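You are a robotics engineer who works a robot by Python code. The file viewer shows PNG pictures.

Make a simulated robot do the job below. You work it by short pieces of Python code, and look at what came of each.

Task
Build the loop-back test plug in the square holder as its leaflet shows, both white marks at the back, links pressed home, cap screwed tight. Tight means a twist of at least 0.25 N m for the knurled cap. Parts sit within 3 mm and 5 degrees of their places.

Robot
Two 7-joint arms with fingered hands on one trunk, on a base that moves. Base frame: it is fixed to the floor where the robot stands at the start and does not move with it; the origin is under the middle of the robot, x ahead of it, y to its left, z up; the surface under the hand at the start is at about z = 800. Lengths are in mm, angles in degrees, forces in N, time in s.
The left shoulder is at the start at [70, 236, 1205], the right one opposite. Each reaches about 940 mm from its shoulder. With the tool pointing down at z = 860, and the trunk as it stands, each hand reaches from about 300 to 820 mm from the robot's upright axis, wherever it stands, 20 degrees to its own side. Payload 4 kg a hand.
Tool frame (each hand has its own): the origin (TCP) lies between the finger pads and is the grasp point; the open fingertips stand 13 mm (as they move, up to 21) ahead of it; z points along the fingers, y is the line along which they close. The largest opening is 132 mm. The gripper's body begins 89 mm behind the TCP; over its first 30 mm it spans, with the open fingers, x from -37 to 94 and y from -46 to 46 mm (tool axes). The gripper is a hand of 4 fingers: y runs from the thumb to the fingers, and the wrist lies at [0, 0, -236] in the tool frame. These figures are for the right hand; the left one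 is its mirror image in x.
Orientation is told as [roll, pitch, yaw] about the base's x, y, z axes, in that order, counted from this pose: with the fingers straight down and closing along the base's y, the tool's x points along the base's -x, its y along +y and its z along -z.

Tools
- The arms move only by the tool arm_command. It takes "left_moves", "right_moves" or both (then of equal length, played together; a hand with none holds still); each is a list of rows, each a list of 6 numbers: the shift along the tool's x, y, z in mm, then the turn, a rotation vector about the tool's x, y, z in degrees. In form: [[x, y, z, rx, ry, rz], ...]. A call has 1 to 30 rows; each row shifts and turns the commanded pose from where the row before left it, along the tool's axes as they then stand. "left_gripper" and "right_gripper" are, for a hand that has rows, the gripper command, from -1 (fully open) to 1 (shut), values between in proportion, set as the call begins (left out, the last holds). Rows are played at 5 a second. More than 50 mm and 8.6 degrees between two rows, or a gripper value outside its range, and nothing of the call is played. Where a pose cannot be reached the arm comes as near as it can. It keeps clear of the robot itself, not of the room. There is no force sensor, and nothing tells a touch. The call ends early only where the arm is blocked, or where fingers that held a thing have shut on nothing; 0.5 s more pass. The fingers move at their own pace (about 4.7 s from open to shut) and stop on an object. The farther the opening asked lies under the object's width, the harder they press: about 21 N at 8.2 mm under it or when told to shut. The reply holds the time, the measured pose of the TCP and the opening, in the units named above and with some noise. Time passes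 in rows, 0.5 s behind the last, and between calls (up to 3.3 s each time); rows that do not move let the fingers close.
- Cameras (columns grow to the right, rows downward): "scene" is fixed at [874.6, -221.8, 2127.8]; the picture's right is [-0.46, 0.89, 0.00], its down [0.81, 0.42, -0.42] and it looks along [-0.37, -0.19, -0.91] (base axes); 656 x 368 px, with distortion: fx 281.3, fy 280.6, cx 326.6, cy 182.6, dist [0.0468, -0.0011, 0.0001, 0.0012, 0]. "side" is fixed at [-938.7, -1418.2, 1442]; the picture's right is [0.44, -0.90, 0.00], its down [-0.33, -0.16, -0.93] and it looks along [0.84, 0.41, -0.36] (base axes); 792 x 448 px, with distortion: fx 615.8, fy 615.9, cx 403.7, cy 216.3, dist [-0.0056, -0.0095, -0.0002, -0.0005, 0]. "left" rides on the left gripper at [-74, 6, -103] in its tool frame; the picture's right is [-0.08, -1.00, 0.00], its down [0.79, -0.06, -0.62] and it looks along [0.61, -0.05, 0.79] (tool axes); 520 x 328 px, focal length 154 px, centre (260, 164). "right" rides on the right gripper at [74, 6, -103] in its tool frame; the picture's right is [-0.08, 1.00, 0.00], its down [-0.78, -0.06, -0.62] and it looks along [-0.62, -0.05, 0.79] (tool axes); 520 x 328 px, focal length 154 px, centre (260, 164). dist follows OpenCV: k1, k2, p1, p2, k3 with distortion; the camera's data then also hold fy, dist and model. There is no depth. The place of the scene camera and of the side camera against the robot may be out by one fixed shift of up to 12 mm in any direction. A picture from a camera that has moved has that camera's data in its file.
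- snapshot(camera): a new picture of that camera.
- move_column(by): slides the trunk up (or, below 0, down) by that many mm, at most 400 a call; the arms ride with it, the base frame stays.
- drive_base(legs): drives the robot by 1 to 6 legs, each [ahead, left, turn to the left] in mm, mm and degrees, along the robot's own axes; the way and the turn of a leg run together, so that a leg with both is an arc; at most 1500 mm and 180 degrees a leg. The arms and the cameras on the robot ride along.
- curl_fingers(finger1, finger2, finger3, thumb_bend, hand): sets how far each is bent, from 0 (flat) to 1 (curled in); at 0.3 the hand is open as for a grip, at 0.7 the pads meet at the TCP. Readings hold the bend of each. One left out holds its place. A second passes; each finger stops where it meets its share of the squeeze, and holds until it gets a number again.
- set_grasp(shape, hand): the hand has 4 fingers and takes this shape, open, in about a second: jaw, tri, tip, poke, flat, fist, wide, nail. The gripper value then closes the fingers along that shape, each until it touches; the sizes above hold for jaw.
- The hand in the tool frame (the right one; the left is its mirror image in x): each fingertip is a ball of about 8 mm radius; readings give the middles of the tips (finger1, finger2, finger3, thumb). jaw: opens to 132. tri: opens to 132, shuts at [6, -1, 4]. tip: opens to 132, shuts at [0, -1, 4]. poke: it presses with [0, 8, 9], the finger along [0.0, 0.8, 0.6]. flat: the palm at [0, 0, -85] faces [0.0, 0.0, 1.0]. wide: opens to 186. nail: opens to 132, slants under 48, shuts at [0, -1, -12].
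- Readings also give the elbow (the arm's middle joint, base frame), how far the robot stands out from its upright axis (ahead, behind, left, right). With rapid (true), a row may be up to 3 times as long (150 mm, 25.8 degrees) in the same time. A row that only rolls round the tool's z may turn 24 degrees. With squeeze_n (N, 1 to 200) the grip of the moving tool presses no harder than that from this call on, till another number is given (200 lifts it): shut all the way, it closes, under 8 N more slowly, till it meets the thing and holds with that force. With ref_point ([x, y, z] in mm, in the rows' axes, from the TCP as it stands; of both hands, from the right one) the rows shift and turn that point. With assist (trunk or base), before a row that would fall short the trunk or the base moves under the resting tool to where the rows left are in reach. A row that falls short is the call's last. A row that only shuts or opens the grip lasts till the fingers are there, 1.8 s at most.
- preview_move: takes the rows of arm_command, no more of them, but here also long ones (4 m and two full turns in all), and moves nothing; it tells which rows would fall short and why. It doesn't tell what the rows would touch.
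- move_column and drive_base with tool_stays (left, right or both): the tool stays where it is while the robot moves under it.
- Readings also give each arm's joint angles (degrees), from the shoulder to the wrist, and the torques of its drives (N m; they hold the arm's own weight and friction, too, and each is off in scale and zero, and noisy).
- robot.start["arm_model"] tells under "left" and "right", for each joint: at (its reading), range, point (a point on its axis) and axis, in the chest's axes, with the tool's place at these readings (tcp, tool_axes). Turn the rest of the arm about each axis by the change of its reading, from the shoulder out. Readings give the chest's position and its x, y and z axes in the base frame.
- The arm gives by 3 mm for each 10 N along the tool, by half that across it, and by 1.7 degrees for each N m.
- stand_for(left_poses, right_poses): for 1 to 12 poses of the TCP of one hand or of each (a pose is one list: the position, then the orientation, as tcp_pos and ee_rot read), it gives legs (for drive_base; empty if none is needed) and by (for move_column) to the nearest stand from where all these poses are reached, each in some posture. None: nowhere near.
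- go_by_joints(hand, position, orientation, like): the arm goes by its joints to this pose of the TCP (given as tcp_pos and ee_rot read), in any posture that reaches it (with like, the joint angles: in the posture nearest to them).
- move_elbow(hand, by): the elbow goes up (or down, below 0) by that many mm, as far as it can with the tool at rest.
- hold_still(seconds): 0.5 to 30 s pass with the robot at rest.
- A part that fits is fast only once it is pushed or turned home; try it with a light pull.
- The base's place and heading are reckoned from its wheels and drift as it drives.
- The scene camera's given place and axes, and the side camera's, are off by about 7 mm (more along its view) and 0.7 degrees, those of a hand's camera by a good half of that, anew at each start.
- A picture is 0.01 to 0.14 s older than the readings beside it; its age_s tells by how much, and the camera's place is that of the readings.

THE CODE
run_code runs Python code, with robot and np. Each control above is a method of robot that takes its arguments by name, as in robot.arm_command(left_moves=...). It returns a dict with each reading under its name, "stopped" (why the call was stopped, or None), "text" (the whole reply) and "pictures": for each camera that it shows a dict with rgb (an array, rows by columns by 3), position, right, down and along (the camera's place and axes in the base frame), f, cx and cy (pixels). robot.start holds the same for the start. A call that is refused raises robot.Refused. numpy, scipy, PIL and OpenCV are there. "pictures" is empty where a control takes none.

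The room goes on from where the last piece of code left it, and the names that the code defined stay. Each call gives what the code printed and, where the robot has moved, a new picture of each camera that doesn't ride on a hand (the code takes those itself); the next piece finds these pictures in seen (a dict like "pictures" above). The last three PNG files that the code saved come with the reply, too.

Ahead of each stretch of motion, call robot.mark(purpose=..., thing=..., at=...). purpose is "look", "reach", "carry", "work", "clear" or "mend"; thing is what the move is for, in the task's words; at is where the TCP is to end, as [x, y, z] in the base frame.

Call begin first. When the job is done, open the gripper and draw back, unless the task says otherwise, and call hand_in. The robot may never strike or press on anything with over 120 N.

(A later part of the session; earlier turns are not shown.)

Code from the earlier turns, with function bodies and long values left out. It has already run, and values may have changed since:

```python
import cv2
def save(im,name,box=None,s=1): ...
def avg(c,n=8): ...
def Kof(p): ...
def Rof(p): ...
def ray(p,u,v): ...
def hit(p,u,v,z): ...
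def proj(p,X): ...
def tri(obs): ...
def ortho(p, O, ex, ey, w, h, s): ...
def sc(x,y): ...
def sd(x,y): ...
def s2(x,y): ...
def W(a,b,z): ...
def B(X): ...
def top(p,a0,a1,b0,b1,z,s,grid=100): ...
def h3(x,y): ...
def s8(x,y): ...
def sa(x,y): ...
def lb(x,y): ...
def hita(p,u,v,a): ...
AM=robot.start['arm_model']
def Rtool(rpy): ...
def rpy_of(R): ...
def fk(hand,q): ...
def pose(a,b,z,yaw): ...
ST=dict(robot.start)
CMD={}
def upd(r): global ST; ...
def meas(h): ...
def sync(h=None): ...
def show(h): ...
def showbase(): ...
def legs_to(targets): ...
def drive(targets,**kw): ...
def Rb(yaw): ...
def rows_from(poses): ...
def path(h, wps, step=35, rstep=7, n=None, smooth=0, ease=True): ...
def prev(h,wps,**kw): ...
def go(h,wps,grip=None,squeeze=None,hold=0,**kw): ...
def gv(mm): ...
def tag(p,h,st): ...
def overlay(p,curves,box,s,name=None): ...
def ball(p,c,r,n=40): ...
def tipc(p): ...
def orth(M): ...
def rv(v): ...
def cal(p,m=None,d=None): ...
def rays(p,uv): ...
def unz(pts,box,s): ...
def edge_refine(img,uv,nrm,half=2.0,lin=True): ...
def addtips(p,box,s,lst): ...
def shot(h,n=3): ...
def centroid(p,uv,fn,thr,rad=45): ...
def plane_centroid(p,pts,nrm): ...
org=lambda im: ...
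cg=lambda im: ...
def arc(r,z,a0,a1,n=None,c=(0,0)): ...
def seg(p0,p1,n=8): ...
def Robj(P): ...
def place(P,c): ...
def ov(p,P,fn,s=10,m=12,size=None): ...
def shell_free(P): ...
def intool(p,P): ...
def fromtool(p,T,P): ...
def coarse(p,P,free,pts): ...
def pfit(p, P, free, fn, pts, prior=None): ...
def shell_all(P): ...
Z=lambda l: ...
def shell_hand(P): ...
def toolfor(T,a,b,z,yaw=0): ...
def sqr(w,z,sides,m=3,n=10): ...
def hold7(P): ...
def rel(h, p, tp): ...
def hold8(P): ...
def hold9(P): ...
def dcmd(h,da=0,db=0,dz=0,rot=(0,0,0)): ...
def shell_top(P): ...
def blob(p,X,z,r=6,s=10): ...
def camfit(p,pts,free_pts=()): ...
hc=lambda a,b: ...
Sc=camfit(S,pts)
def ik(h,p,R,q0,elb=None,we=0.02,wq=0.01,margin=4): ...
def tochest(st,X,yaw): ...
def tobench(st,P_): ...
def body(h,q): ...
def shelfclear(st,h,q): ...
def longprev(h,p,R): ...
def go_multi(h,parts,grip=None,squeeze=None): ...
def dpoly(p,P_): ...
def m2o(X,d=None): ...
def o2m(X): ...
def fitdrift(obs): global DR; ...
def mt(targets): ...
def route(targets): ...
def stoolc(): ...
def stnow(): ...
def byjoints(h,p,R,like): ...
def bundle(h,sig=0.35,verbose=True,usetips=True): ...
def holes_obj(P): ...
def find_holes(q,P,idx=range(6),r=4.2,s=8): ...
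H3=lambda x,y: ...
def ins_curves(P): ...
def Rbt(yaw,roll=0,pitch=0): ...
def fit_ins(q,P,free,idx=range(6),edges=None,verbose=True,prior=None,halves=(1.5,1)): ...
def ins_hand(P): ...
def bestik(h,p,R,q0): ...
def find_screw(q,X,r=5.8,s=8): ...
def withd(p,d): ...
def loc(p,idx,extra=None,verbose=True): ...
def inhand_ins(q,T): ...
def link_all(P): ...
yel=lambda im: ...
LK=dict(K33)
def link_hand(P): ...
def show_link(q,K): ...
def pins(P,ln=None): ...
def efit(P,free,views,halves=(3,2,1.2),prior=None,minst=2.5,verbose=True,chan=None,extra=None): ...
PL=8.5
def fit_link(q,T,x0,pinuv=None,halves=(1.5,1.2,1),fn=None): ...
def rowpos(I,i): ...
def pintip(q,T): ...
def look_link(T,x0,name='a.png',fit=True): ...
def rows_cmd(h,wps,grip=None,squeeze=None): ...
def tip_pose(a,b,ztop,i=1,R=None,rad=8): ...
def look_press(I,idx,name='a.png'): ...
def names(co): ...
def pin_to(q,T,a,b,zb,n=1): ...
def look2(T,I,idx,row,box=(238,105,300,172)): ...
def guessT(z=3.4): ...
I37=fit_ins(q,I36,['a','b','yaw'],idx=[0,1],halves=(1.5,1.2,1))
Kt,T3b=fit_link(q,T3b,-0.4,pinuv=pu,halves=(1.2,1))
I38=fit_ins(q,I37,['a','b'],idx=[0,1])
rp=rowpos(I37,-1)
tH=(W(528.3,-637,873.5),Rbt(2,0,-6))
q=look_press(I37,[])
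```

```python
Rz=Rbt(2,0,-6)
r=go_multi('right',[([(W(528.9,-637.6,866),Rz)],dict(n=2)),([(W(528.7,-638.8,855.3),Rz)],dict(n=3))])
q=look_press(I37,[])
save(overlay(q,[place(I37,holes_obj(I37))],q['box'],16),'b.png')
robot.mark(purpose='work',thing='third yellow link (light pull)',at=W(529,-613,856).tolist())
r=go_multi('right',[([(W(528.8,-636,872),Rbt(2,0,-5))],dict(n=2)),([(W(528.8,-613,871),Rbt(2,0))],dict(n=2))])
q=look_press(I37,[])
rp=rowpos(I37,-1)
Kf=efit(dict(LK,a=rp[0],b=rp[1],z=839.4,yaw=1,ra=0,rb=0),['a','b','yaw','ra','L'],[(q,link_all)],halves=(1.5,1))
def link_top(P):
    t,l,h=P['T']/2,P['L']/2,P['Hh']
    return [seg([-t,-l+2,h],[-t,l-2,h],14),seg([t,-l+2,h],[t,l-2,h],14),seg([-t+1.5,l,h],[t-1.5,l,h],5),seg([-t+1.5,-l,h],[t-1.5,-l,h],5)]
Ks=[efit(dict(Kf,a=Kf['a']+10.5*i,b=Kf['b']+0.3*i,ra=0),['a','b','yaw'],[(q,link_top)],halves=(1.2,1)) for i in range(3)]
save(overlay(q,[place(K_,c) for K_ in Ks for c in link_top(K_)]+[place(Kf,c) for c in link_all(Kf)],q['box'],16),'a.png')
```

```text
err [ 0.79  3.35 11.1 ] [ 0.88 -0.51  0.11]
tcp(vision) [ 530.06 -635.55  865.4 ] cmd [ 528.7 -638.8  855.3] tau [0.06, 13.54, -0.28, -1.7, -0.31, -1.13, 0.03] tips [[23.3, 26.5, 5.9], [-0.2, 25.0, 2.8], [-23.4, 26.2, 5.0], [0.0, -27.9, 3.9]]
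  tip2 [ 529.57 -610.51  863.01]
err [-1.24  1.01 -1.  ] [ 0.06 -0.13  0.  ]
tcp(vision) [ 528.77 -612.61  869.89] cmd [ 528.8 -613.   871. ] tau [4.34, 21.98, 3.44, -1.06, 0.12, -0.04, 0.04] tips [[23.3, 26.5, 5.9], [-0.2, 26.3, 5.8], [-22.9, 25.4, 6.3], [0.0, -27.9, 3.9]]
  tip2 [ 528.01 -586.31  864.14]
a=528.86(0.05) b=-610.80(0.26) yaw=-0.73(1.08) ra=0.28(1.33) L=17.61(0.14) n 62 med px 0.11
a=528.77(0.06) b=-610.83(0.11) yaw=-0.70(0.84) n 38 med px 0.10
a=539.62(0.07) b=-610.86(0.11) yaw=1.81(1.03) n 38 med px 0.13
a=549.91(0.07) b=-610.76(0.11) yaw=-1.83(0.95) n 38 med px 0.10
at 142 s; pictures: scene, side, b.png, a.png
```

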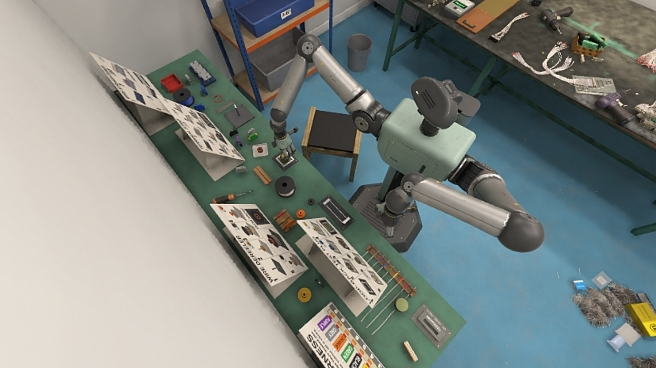

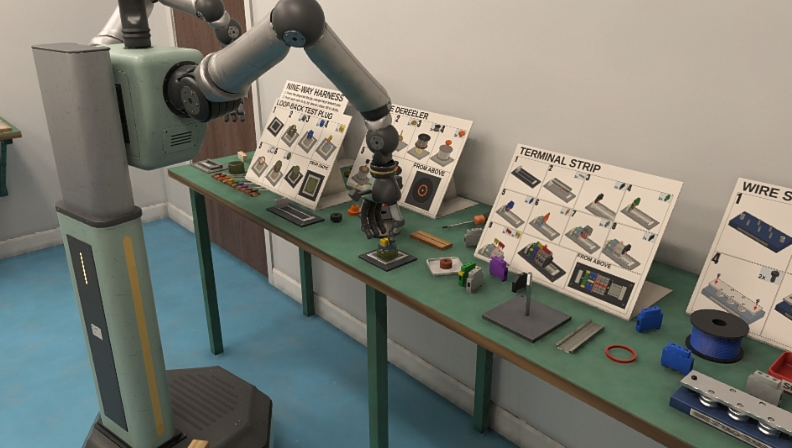

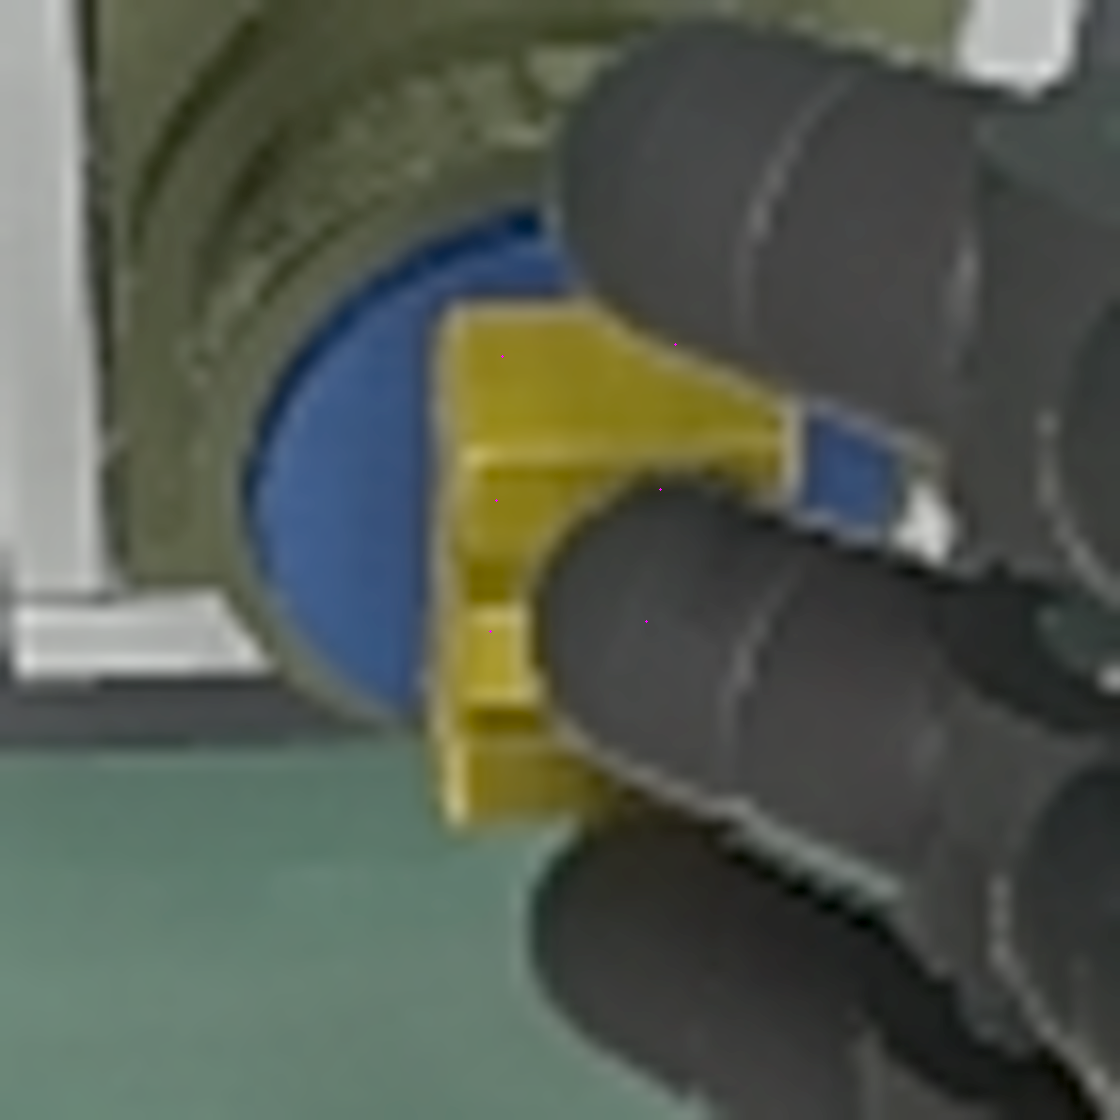

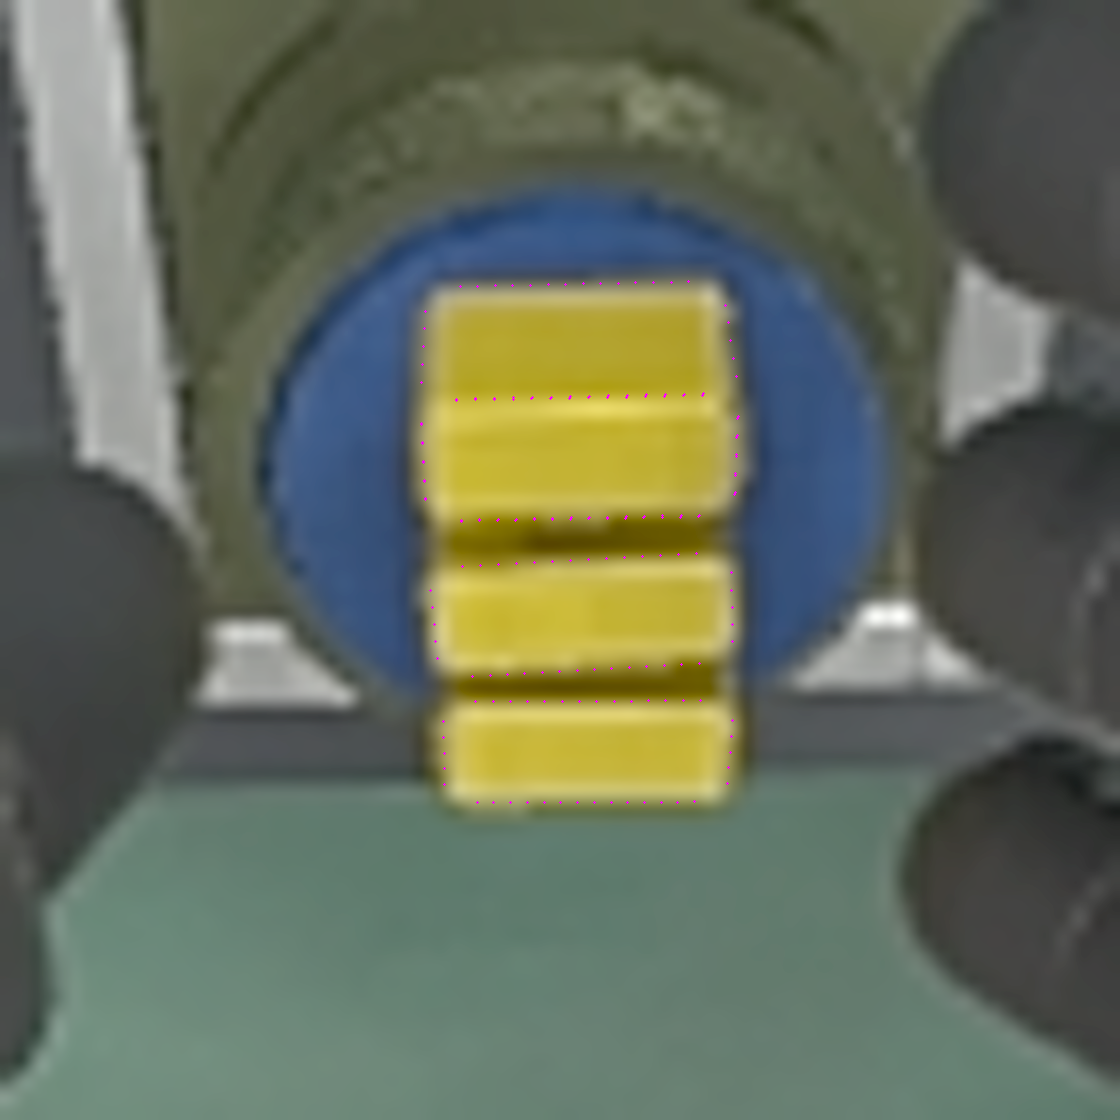

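```python
r=go('right',[(W(528.5,-613.0,856.4),Rbt(1,-0.3))],n=3,squeeze=6)
r=upd(robot.curl_fingers(finger2=0.66,thumb_bend=0.68,hand='right'))
q=look_press(I37,[]); qa=q
Ksa=[efit(K_,['a','b','yaw'],[(q,link_top)],halves=(1.5,1.2,1)) for K_ in Ks]
save(overlay(q,[place(K_,c) for K_ in Ksa for c in link_top(K_)],q['box'],16),'b.png')
r=go('right',[dcmd('right',0,0,2.8)],n=2)
q=look_press(I37,[])
Ksb=[efit(dict(K_,z=K_['z']+1.5,b=K_['b']+1.5),['z','b','yaw'],[(q,link_top)],halves=(1.5,1.2,1)) for K_ in Ksa]
save(overlay(q,[place(K_,c) for K_ in Ksb for c in link_top(K_)],qa['box'],16),'a.png')
```

```text
err [ 0.04 -0.43 -0.2 ] [-0.09  0.03 -0.  ]
tcp(vision) [ 529.55 -612.55  854.97] cmd [ 528.5 -613.   856.4] tau [4.16, 21.52, 4.13, -0.9, 0.08, 0.1, 0.06] tips [[23.3, 26.5, 5.9], [-0.7, 17.0, 5.6], [-22.9, 25.4, 6.3], [-0.7, -15.0, 4.1]]
  tip2 [ 529.96 -595.58  849.25]
a=529.01(0.06) b=-610.81(0.09) yaw=1.11(0.77) n 38 med px 0.10
a=539.84(0.07) b=-610.92(0.09) yaw=1.41(0.88) n 38 med px 0.10
a=550.30(0.07) b=-610.86(0.09) yaw=-1.19(0.95) n 38 med px 0.10
err [ 1.17 -0.32 -0.7 ] [-0.09  0.03 -0.  ]
tcp(vision) [ 529.87 -612.01  857.69] cmd [ 528.5 -613.   859.2] tau [4.59, 22.06, 4.12, -0.92, -0.02, 0.15, 0.1] tips [[23.3, 26.5, 5.9], [-0.1, 19.2, 6.2], [-22.9, 25.4, 6.3], [-0.3, -13.1, 4.1]]
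  tip2 [ 529.59 -592.85  851.36]
z=842.30(0.09) b=-607.98(0.14) yaw=2.82(0.82) n 37 med px 0.11
z=842.06(0.11) b=-607.92(0.10) yaw=4.59(1.12) n 38 med px 0.28
z=841.85(0.09) b=-608.20(0.11) yaw=2.85(1.04) n 38 med px 0.15
at 146 s; pictures: scene, side, b.png, a.png
```

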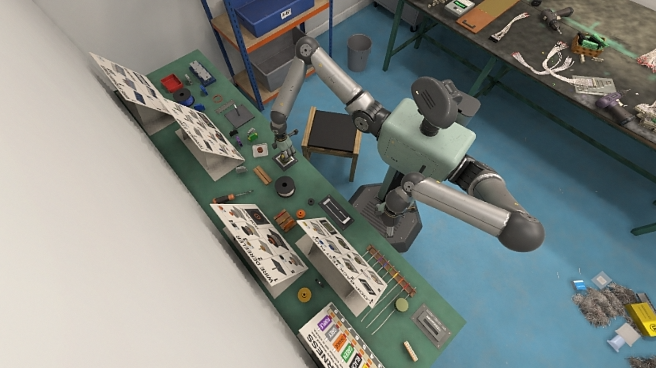

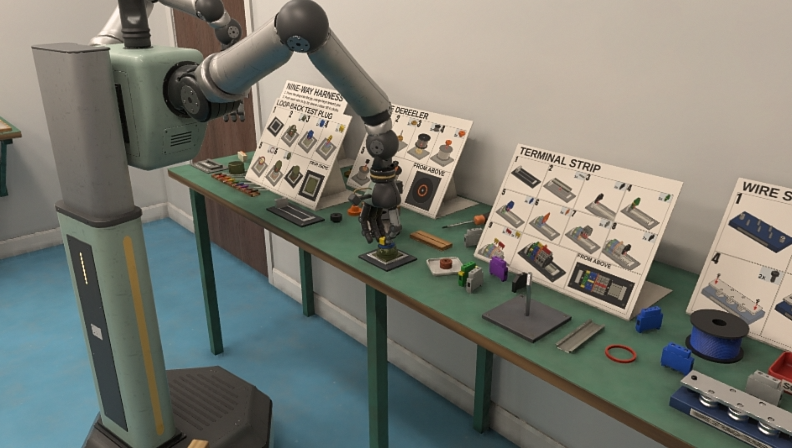

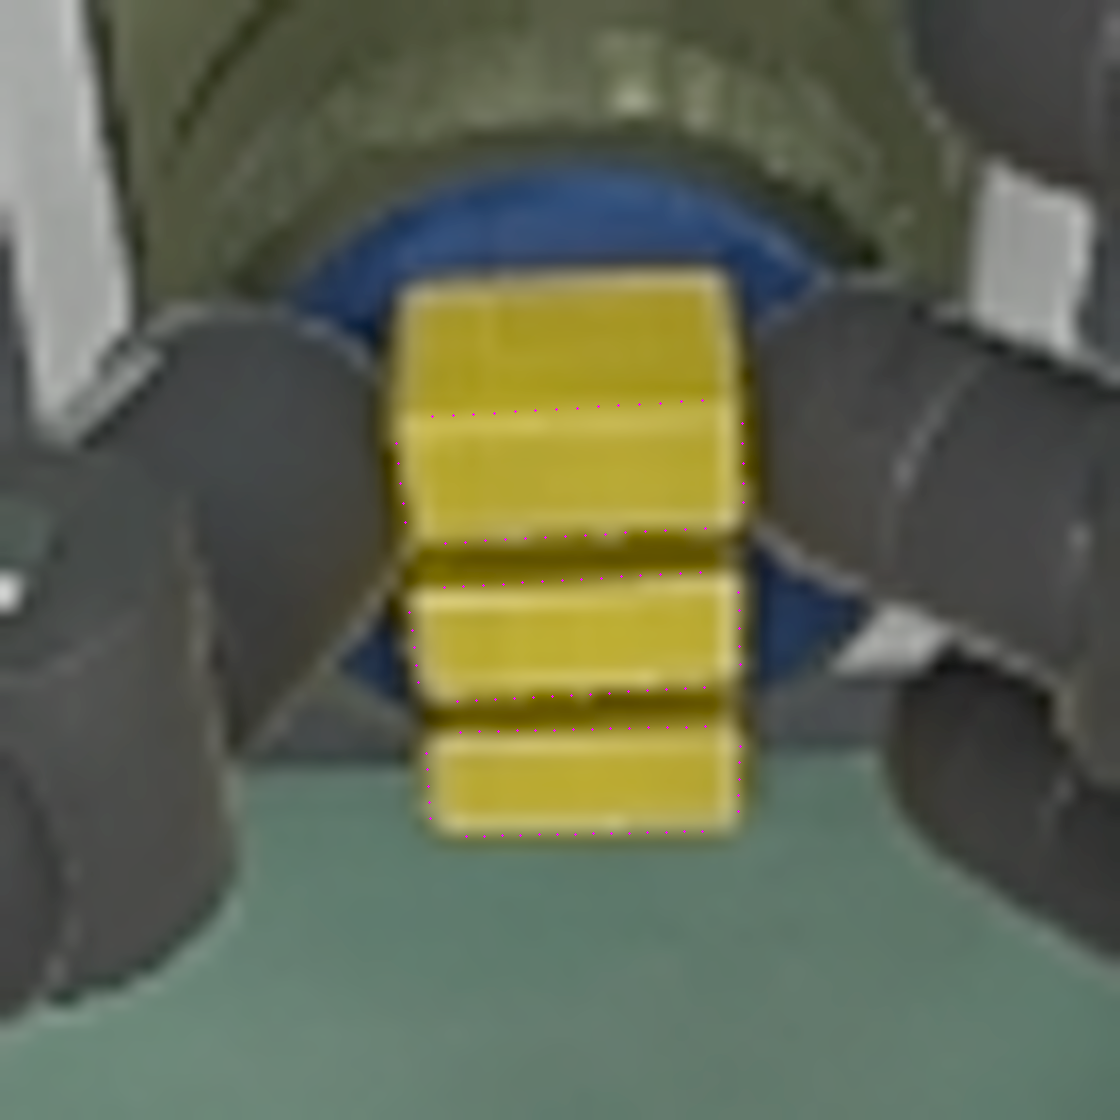

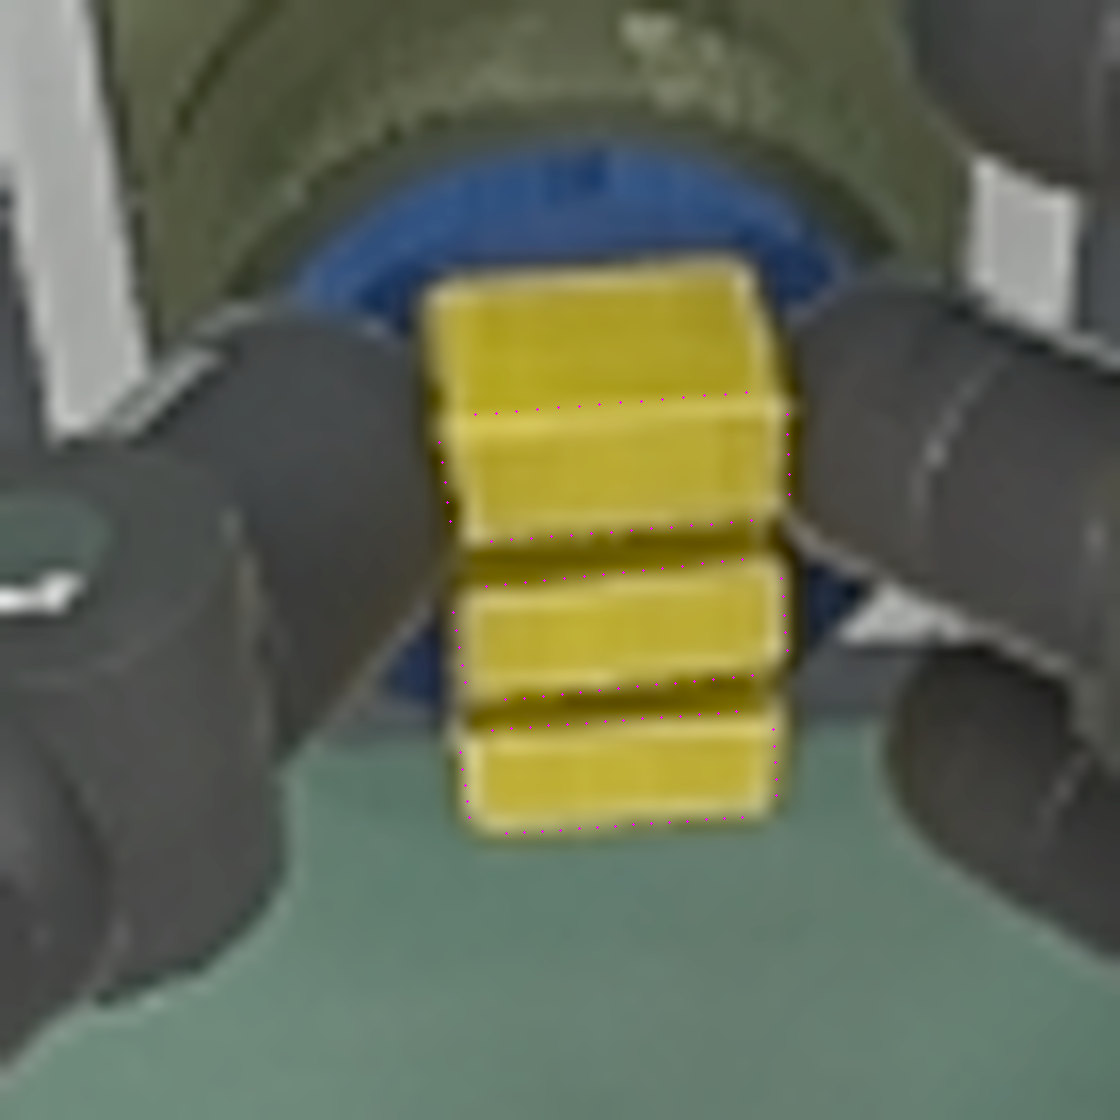

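```python
r=go('right',[dcmd('right',0,-1.2,-3.2)],n=1)
tD=CMD['right']; tU=(W(535,-614,905),Rbt(0,0))
robot.mark(purpose='clear',thing='third yellow link',at=tU[0].tolist())
r=go_multi('right',[([tD],dict(n=3)),([tU],dict(n=4))],grip=gv(74),squeeze=12)
q=look_press(I37,[])
Ks=[efit(K_,['a','b','yaw'],[(q,link_top)],halves=(1.5,1.2,1)) for K_ in Ksa]
save(overlay(q,[place(K_,c) for K_ in Ks for c in link_top(K_)],(215,60,315,160),11),'a.png'); q_links=q
overlay(avg('side',5),[],(360,215,415,268),18,'b.png')
show('right'); show('left'); showbase()
```

```text
err [0.61 0.13 0.8 ] [-0.22 -0.03 -0.1 ]
err [ 0.97  2.14 -0.2 ] [-0.11 -0.28 -0.1 ]
tcp(vision) [ 535.55 -611.75  903.78] cmd [ 535. -614.  905.] tau [3.77, 20.65, 4.36, -1.9, -0.1, 0.15, 0.0] tips [[23.5, 45.4, 5.3], [0.2, 44.0, 6.4], [-22.3, 44.6, 5.1], [-0.1, -46.9, 2.2]]
  tip2 [ 535.36 -567.75  897.39]
a=528.49(0.07) b=-610.46(0.11) yaw=-2.79(0.92) n 38 med px 0.10
a=539.17(0.08) b=-610.68(0.11) yaw=-2.38(1.03) n 38 med px 0.18
a=549.93(0.09) b=-611.15(0.14) yaw=-2.15(1.09) n 38 med px 0.20
right t 149.4 bench [ 535.97 -611.86  904.8 ] rot [0.0, -0.3, -21.1] gap 74.1 
  q [10.3, 126.0, -44.8, 119.1, -45.9, 16.9, 29.0] tau [3.77, 20.65, 4.36, -1.9, -0.1, 0.15, 0.0] 
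  elbow [ 302.75 -612.06 1391.3 ] chest [ 146.77 -105.83 1205.  ] tips [[23.5, 45.4, 5.3], [0.2, 44.0, 6.4], [-22.3, 44.6, 5.1], [-0.1, -46.9, 2.2]]
left t 149.4 bench [ 497.63   23.5  1072.7 ] rot [-0.1, 0.0, 122.8] gap 77.2 
  q [133.5, 23.8, -101.2, 126.1, -70.9, 35.7, 57.6] tau [14.23, -1.22, 5.51, -6.86, 0.16, -0.1, -0.25] 
  elbow [ 386.03  292.47 1429.1 ] chest [ 146.77 -105.83 1205.  ] tips [[-22.8, 46.0, 5.4], [-0.1, 47.4, 6.0], [23.4, 45.8, 5.2], [0.3, -47.8, 3.6]]
base [ 143.28 -104.82] heading(bench) 10.8 stands out [436.0, 288.0, 412.0, 650.0] trunk [-685.0, 255.0]
at 149 s; pictures: scene, side, a.png, b.png
```

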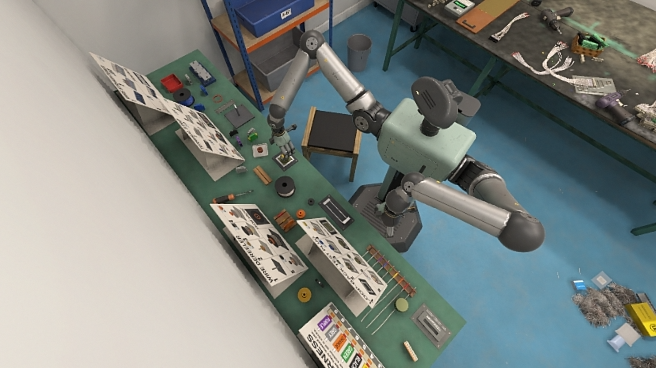

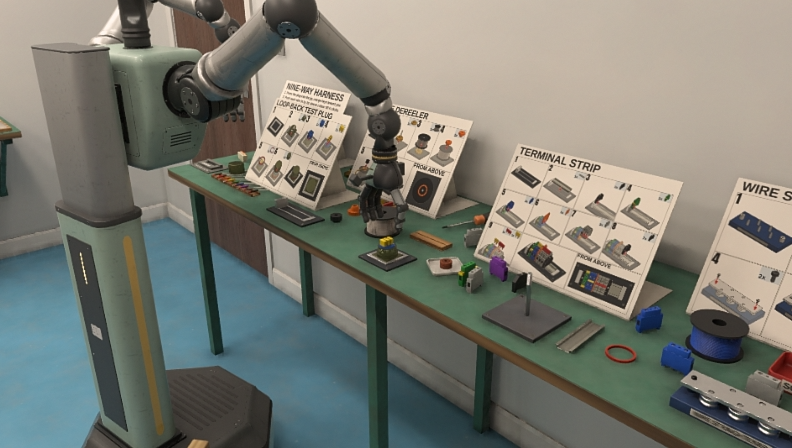

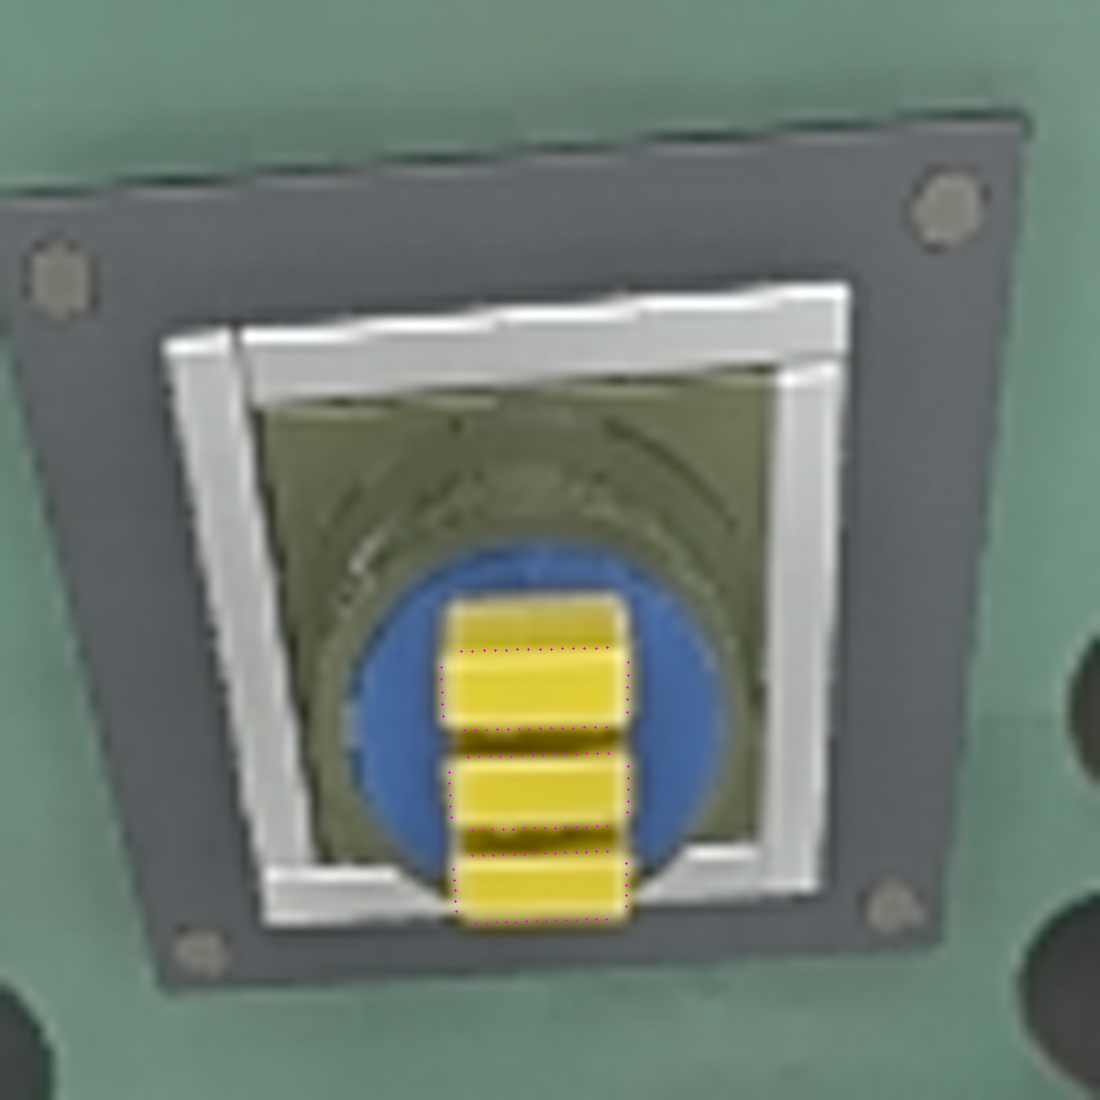

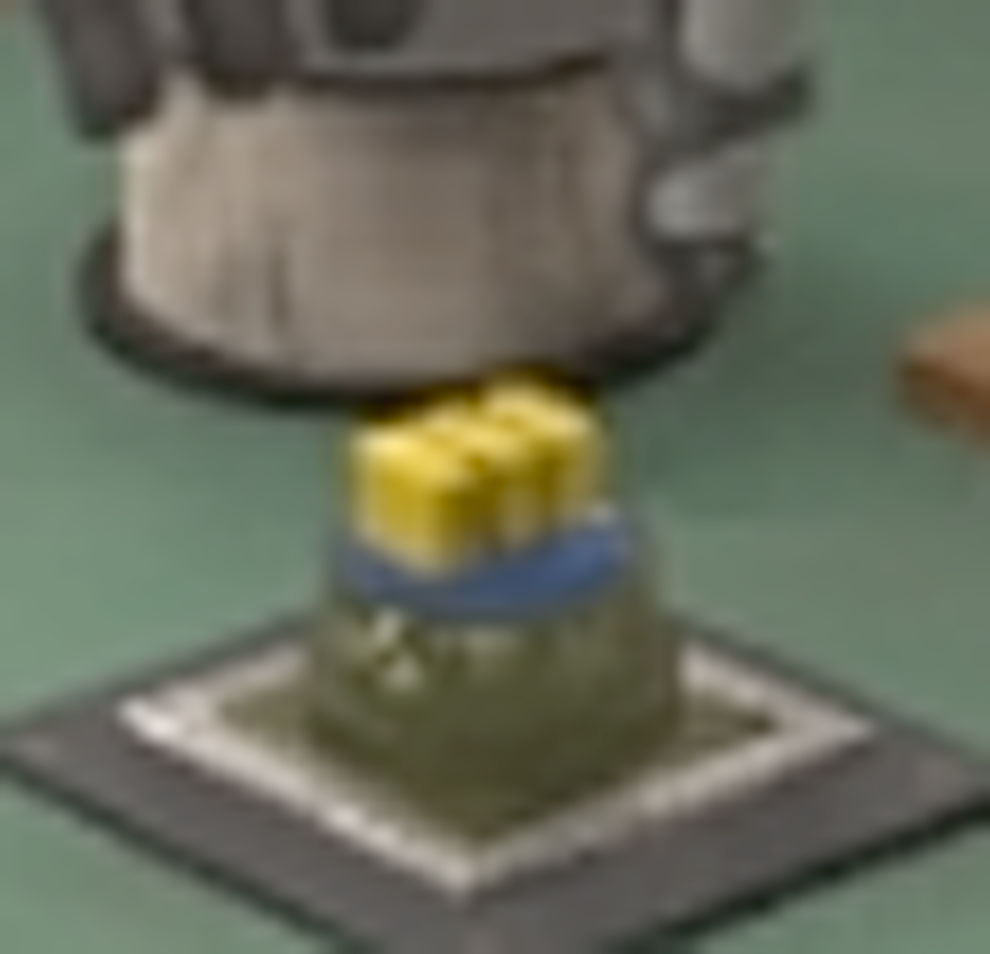

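```python
S=dict(Sc); S['rgb']=avg('scene',8)['rgb']
save(top(S,400,850,-100,600,800,1.8),'a.png')
pl=shot('left'); ql=cal(pl)
save(cv2.resize(pl['rgb'],None,fx=2.5,fy=2.5,interpolation=cv2.INTER_CUBIC),'b.png')
sd=avg('side',8)
save(overlay(sd,[],(175,75,365,225),7),'c.png')
print(stnow()); print(AM['left']['range'],AM['right']['range'])
```

```text
(np.float64(161.77182412933908), np.float64(-118.8334486678599), np.float64(9.993545199416513), np.float64(1205.0))
[[-66.0, 170.0], [-23.0, 147.0], [-147.0, 147.0], [2.0, 144.0], [-84.0, 84.0], [-115.0, 115.0], [-172.0, 172.0]] [[-66.0, 170.0], [-23.0, 147.0], [-147.0, 147.0], [2.0, 144.0], [-84.0, 84.0], [-115.0, 115.0], [-172.0, 172.0]]
at 149 s; pictures: a.png, b.png, c.png
```

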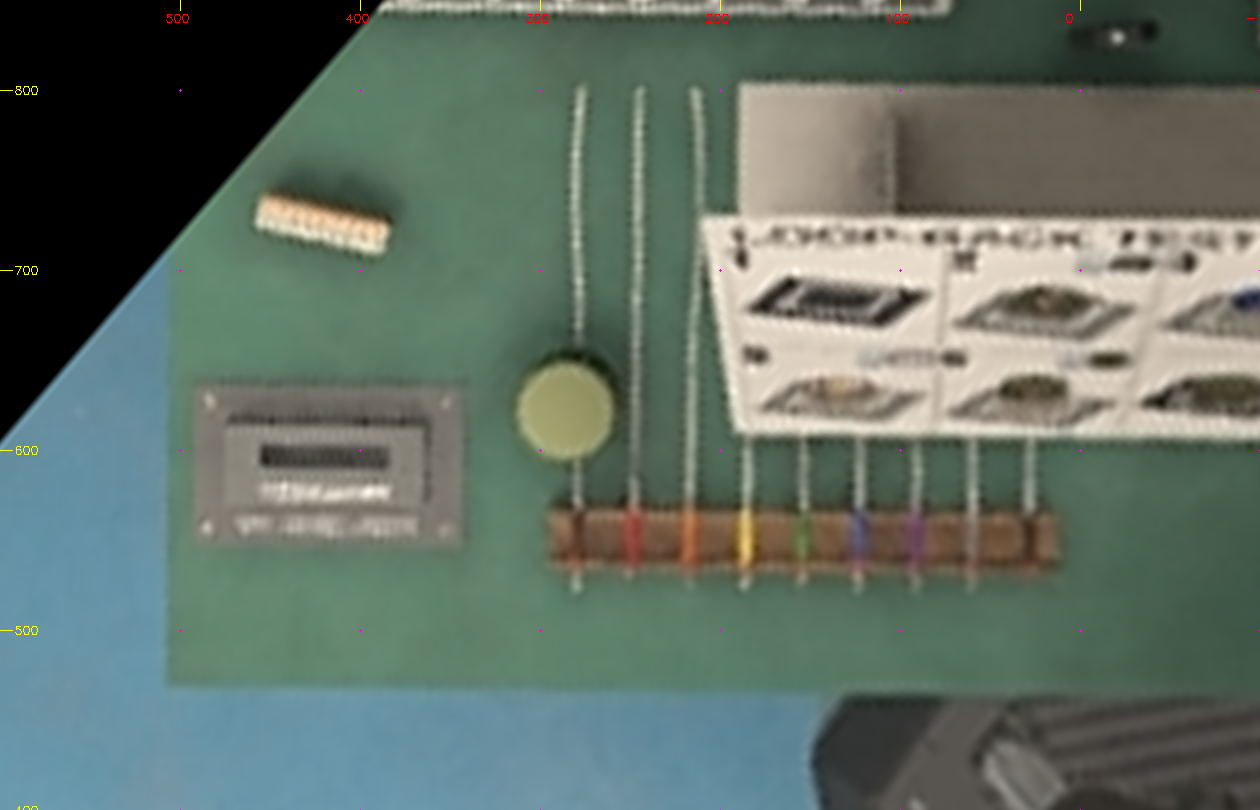

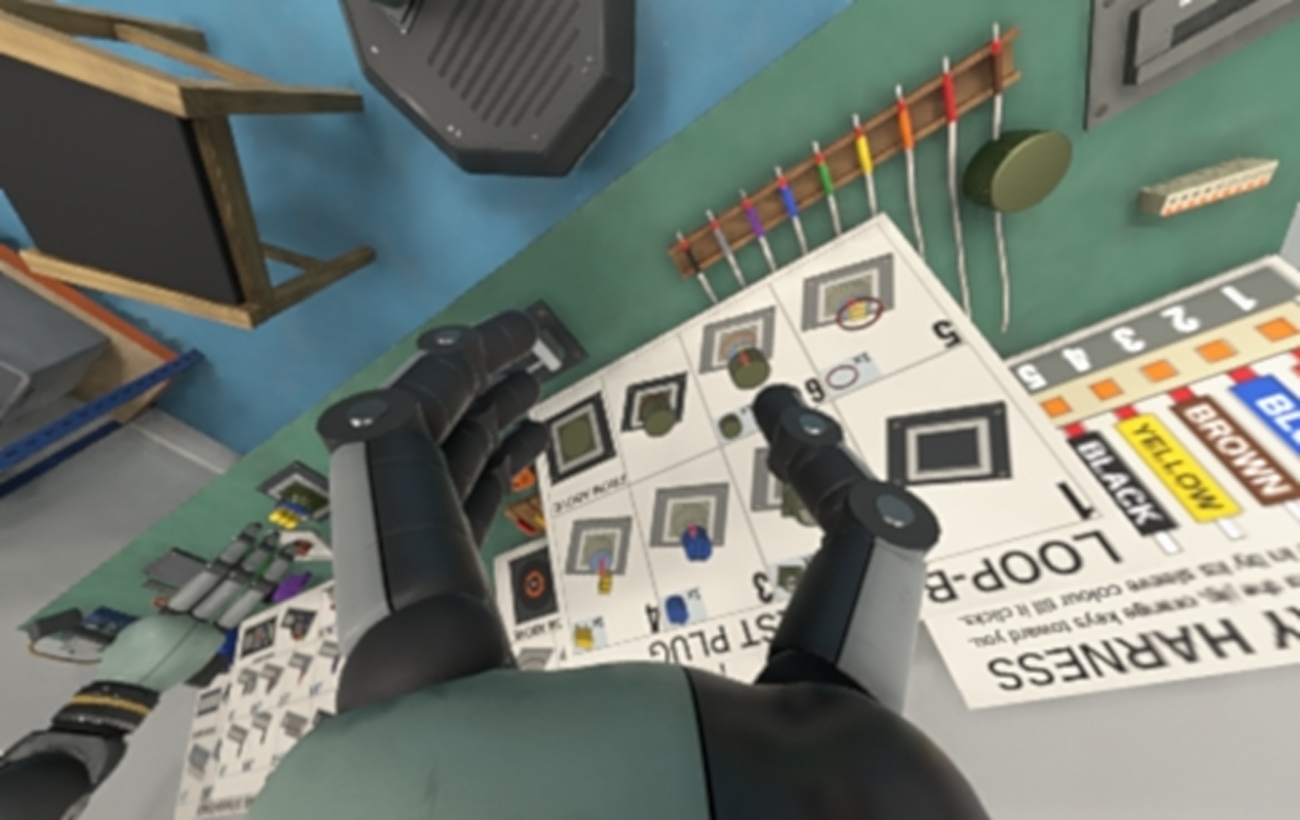

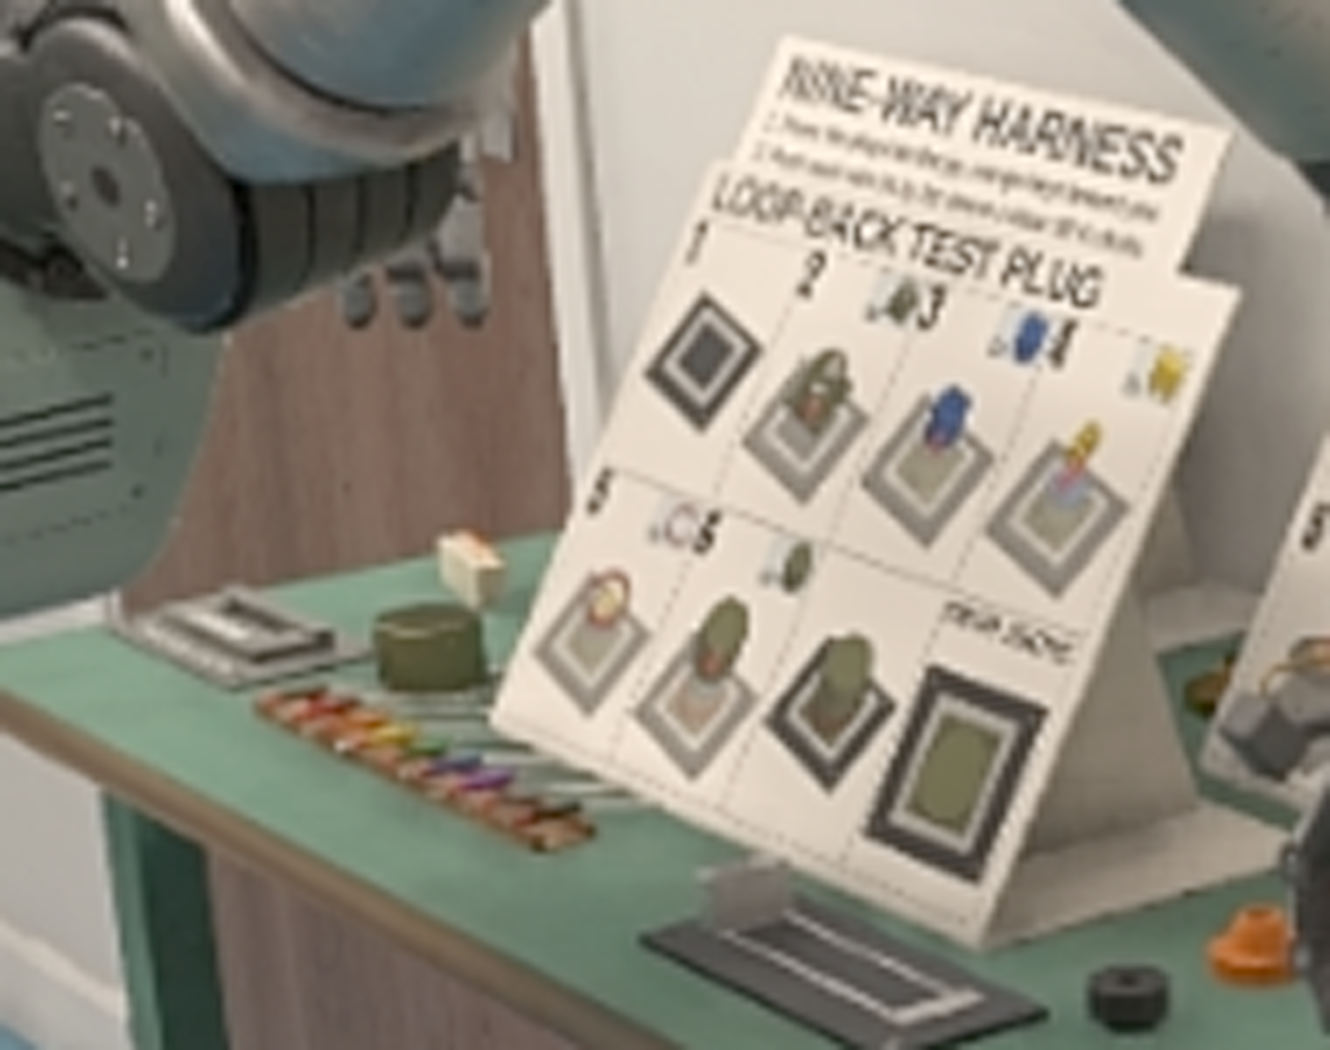

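```python
save(top(S,400,850,-1450,-750,800,1.8),'a.png')
save(overlay(sd,[],(470,260,790,420),4),'c.png')
qL=ST['left_joint angles']; qR=ST['right_joint angles']; st0=stnow()
for yaw in (120,144,170):
    for z in (900,826):
        print('cap',yaw,z,np.round(ik('left',*tochest(st0,(629,283,z),yaw),qL)[0]),bestik('left',*tochest(st0,(629,283,z),yaw),qL))
for zc in (1205,1150,1100,1065,1030):
    for yaw in (-60,-20,20):
        print('ring',zc,yaw,bestik('right',*tochest((320,-338,0,zc),(586,-1237,813),yaw),[-48,112,-48,30,20,73,35]),bestik('right',*tochest((320,-338,0,zc),(586,-1237,870),yaw),[-48,112,-48,30,20,73,35]))
print(np.round(fk('right',qR)[2]))
```

```text
cap 120 900 [ 123.   42. -139.  102.  -60.   18.  -16.] ([116, 46, -128, 100, -69, 14, -19], 0.0, 15)
cap 120 826 [ 114.   40. -142.   99.  -52.   13.  -15.] ([104, 46, -124, 97, -65, 7, -21], 0.0, 19)
cap 144 900 [ 121.   44. -135.  101.  -64.   17.    7.] ([116, 46, -128, 100, -69, 14, 5], 0.0, 15)
cap 144 826 [ 112.   42. -138.   98.  -56.   12.    7.] ([104, 46, -124, 97, -65, 7, 3], 0.0, 19)
cap 170 900 [ 118.   45. -131.  101.  -66.   16.   32.] ([116, 46, -128, 100, -69, 14, 31], 0.0, 15)
cap 170 826 [ 110.   43. -134.   98.  -59.   10.   32.] ([104, 46, -124, 97, -65, 7, 29], 0.0, 19)
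ring 1205 -60 ([-66, 107, -20, 39, -5, 56, 72], 20.3, 0) ([-66, 108, -23, 31, 0, 66, 77], 3.2, 0)
ring 1205 -20 ([-66, 107, -20, 39, -5, 56, 32], 20.3, 0) ([-66, 108, -23, 31, 0, 66, 37], 3.2, 0)
ring 1205 20 ([-66, 107, -20, 39, -5, 56, -8], 20.3, 0) ([-66, 108, -23, 31, 0, 66, -3], 3.2, 0)
ring 1150 -60 ([-66, 108, -23, 31, 0, 66, 77], 3.7, 0) ([-52, 111, -36, 32, 1, 71, 78], 0.1, 14)
ring 1150 -20 ([-66, 108, -23, 31, 0, 66, 37], 3.7, 0) ([-52, 111, -36, 32, 1, 71, 38], 0.1, 14)
ring 1150 20 ([-66, 108, -23, 31, 0, 66, -3], 3.7, 0) ([-52, 111, -36, 32, 1, 71, -2], 0.1, 14)
ring 1100 -60 ([-54, 110, -35, 32, 1, 70, 78], 0.1, 12) ([-43, 114, -46, 33, 4, 74, 80], 0.0, 23)
ring 1100 -20 ([-54, 110, -35, 32, 1, 70, 38], 0.1, 12) ([-43, 114, -46, 33, 4, 74, 40], 0.0, 23)
ring 1100 20 ([-54, 110, -35, 32, 1, 70, -2], 0.1, 12) ([-43, 114, -46, 33, 4, 74, 0], 0.0, 23)
ring 1065 -60 ([-46, 112, -42, 33, 2, 72, 79], 0.0, 20) ([-39, 115, -50, 32, 6, 78, 82], 0.0, 27)
ring 1065 -20 ([-46, 112, -42, 33, 2, 72, 39], 0.0, 20) ([-39, 115, -50, 32, 6, 78, 42], 0.0, 27)
ring 1065 20 ([-46, 112, -42, 33, 2, 72, -1], 0.0, 20) ([-39, 115, -50, 32, 6, 78, 2], 0.0, 27)
ring 1030 -60 ([-41, 114, -48, 33, 4, 75, 80], 0.0, 25) ([-37, 117, -51, 30, 1, 82, 78], 0.0, 28)
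ring 1030 -20 ([-41, 114, -48, 33, 4, 75, 40], 0.0, 25) ([-37, 117, -51, 30, 1, 82, 38], 0.0, 28)
ring 1030 20 ([-41, 114, -48, 33, 5, 75, 0], 0.0, 25) ([-37, 117, -51, 30, 1, 82, -2], 0.0, 28)
[[  66. -160.    1.]
 [  67. -234.    1.]
 [  55. -318.   61.]
 [  54. -527.  189.]
 [ 275. -547.   13.]
 [ 282. -569.  -62.]
 [ 283. -569. -117.]]
at 149 s; pictures: a.png, c.png
```

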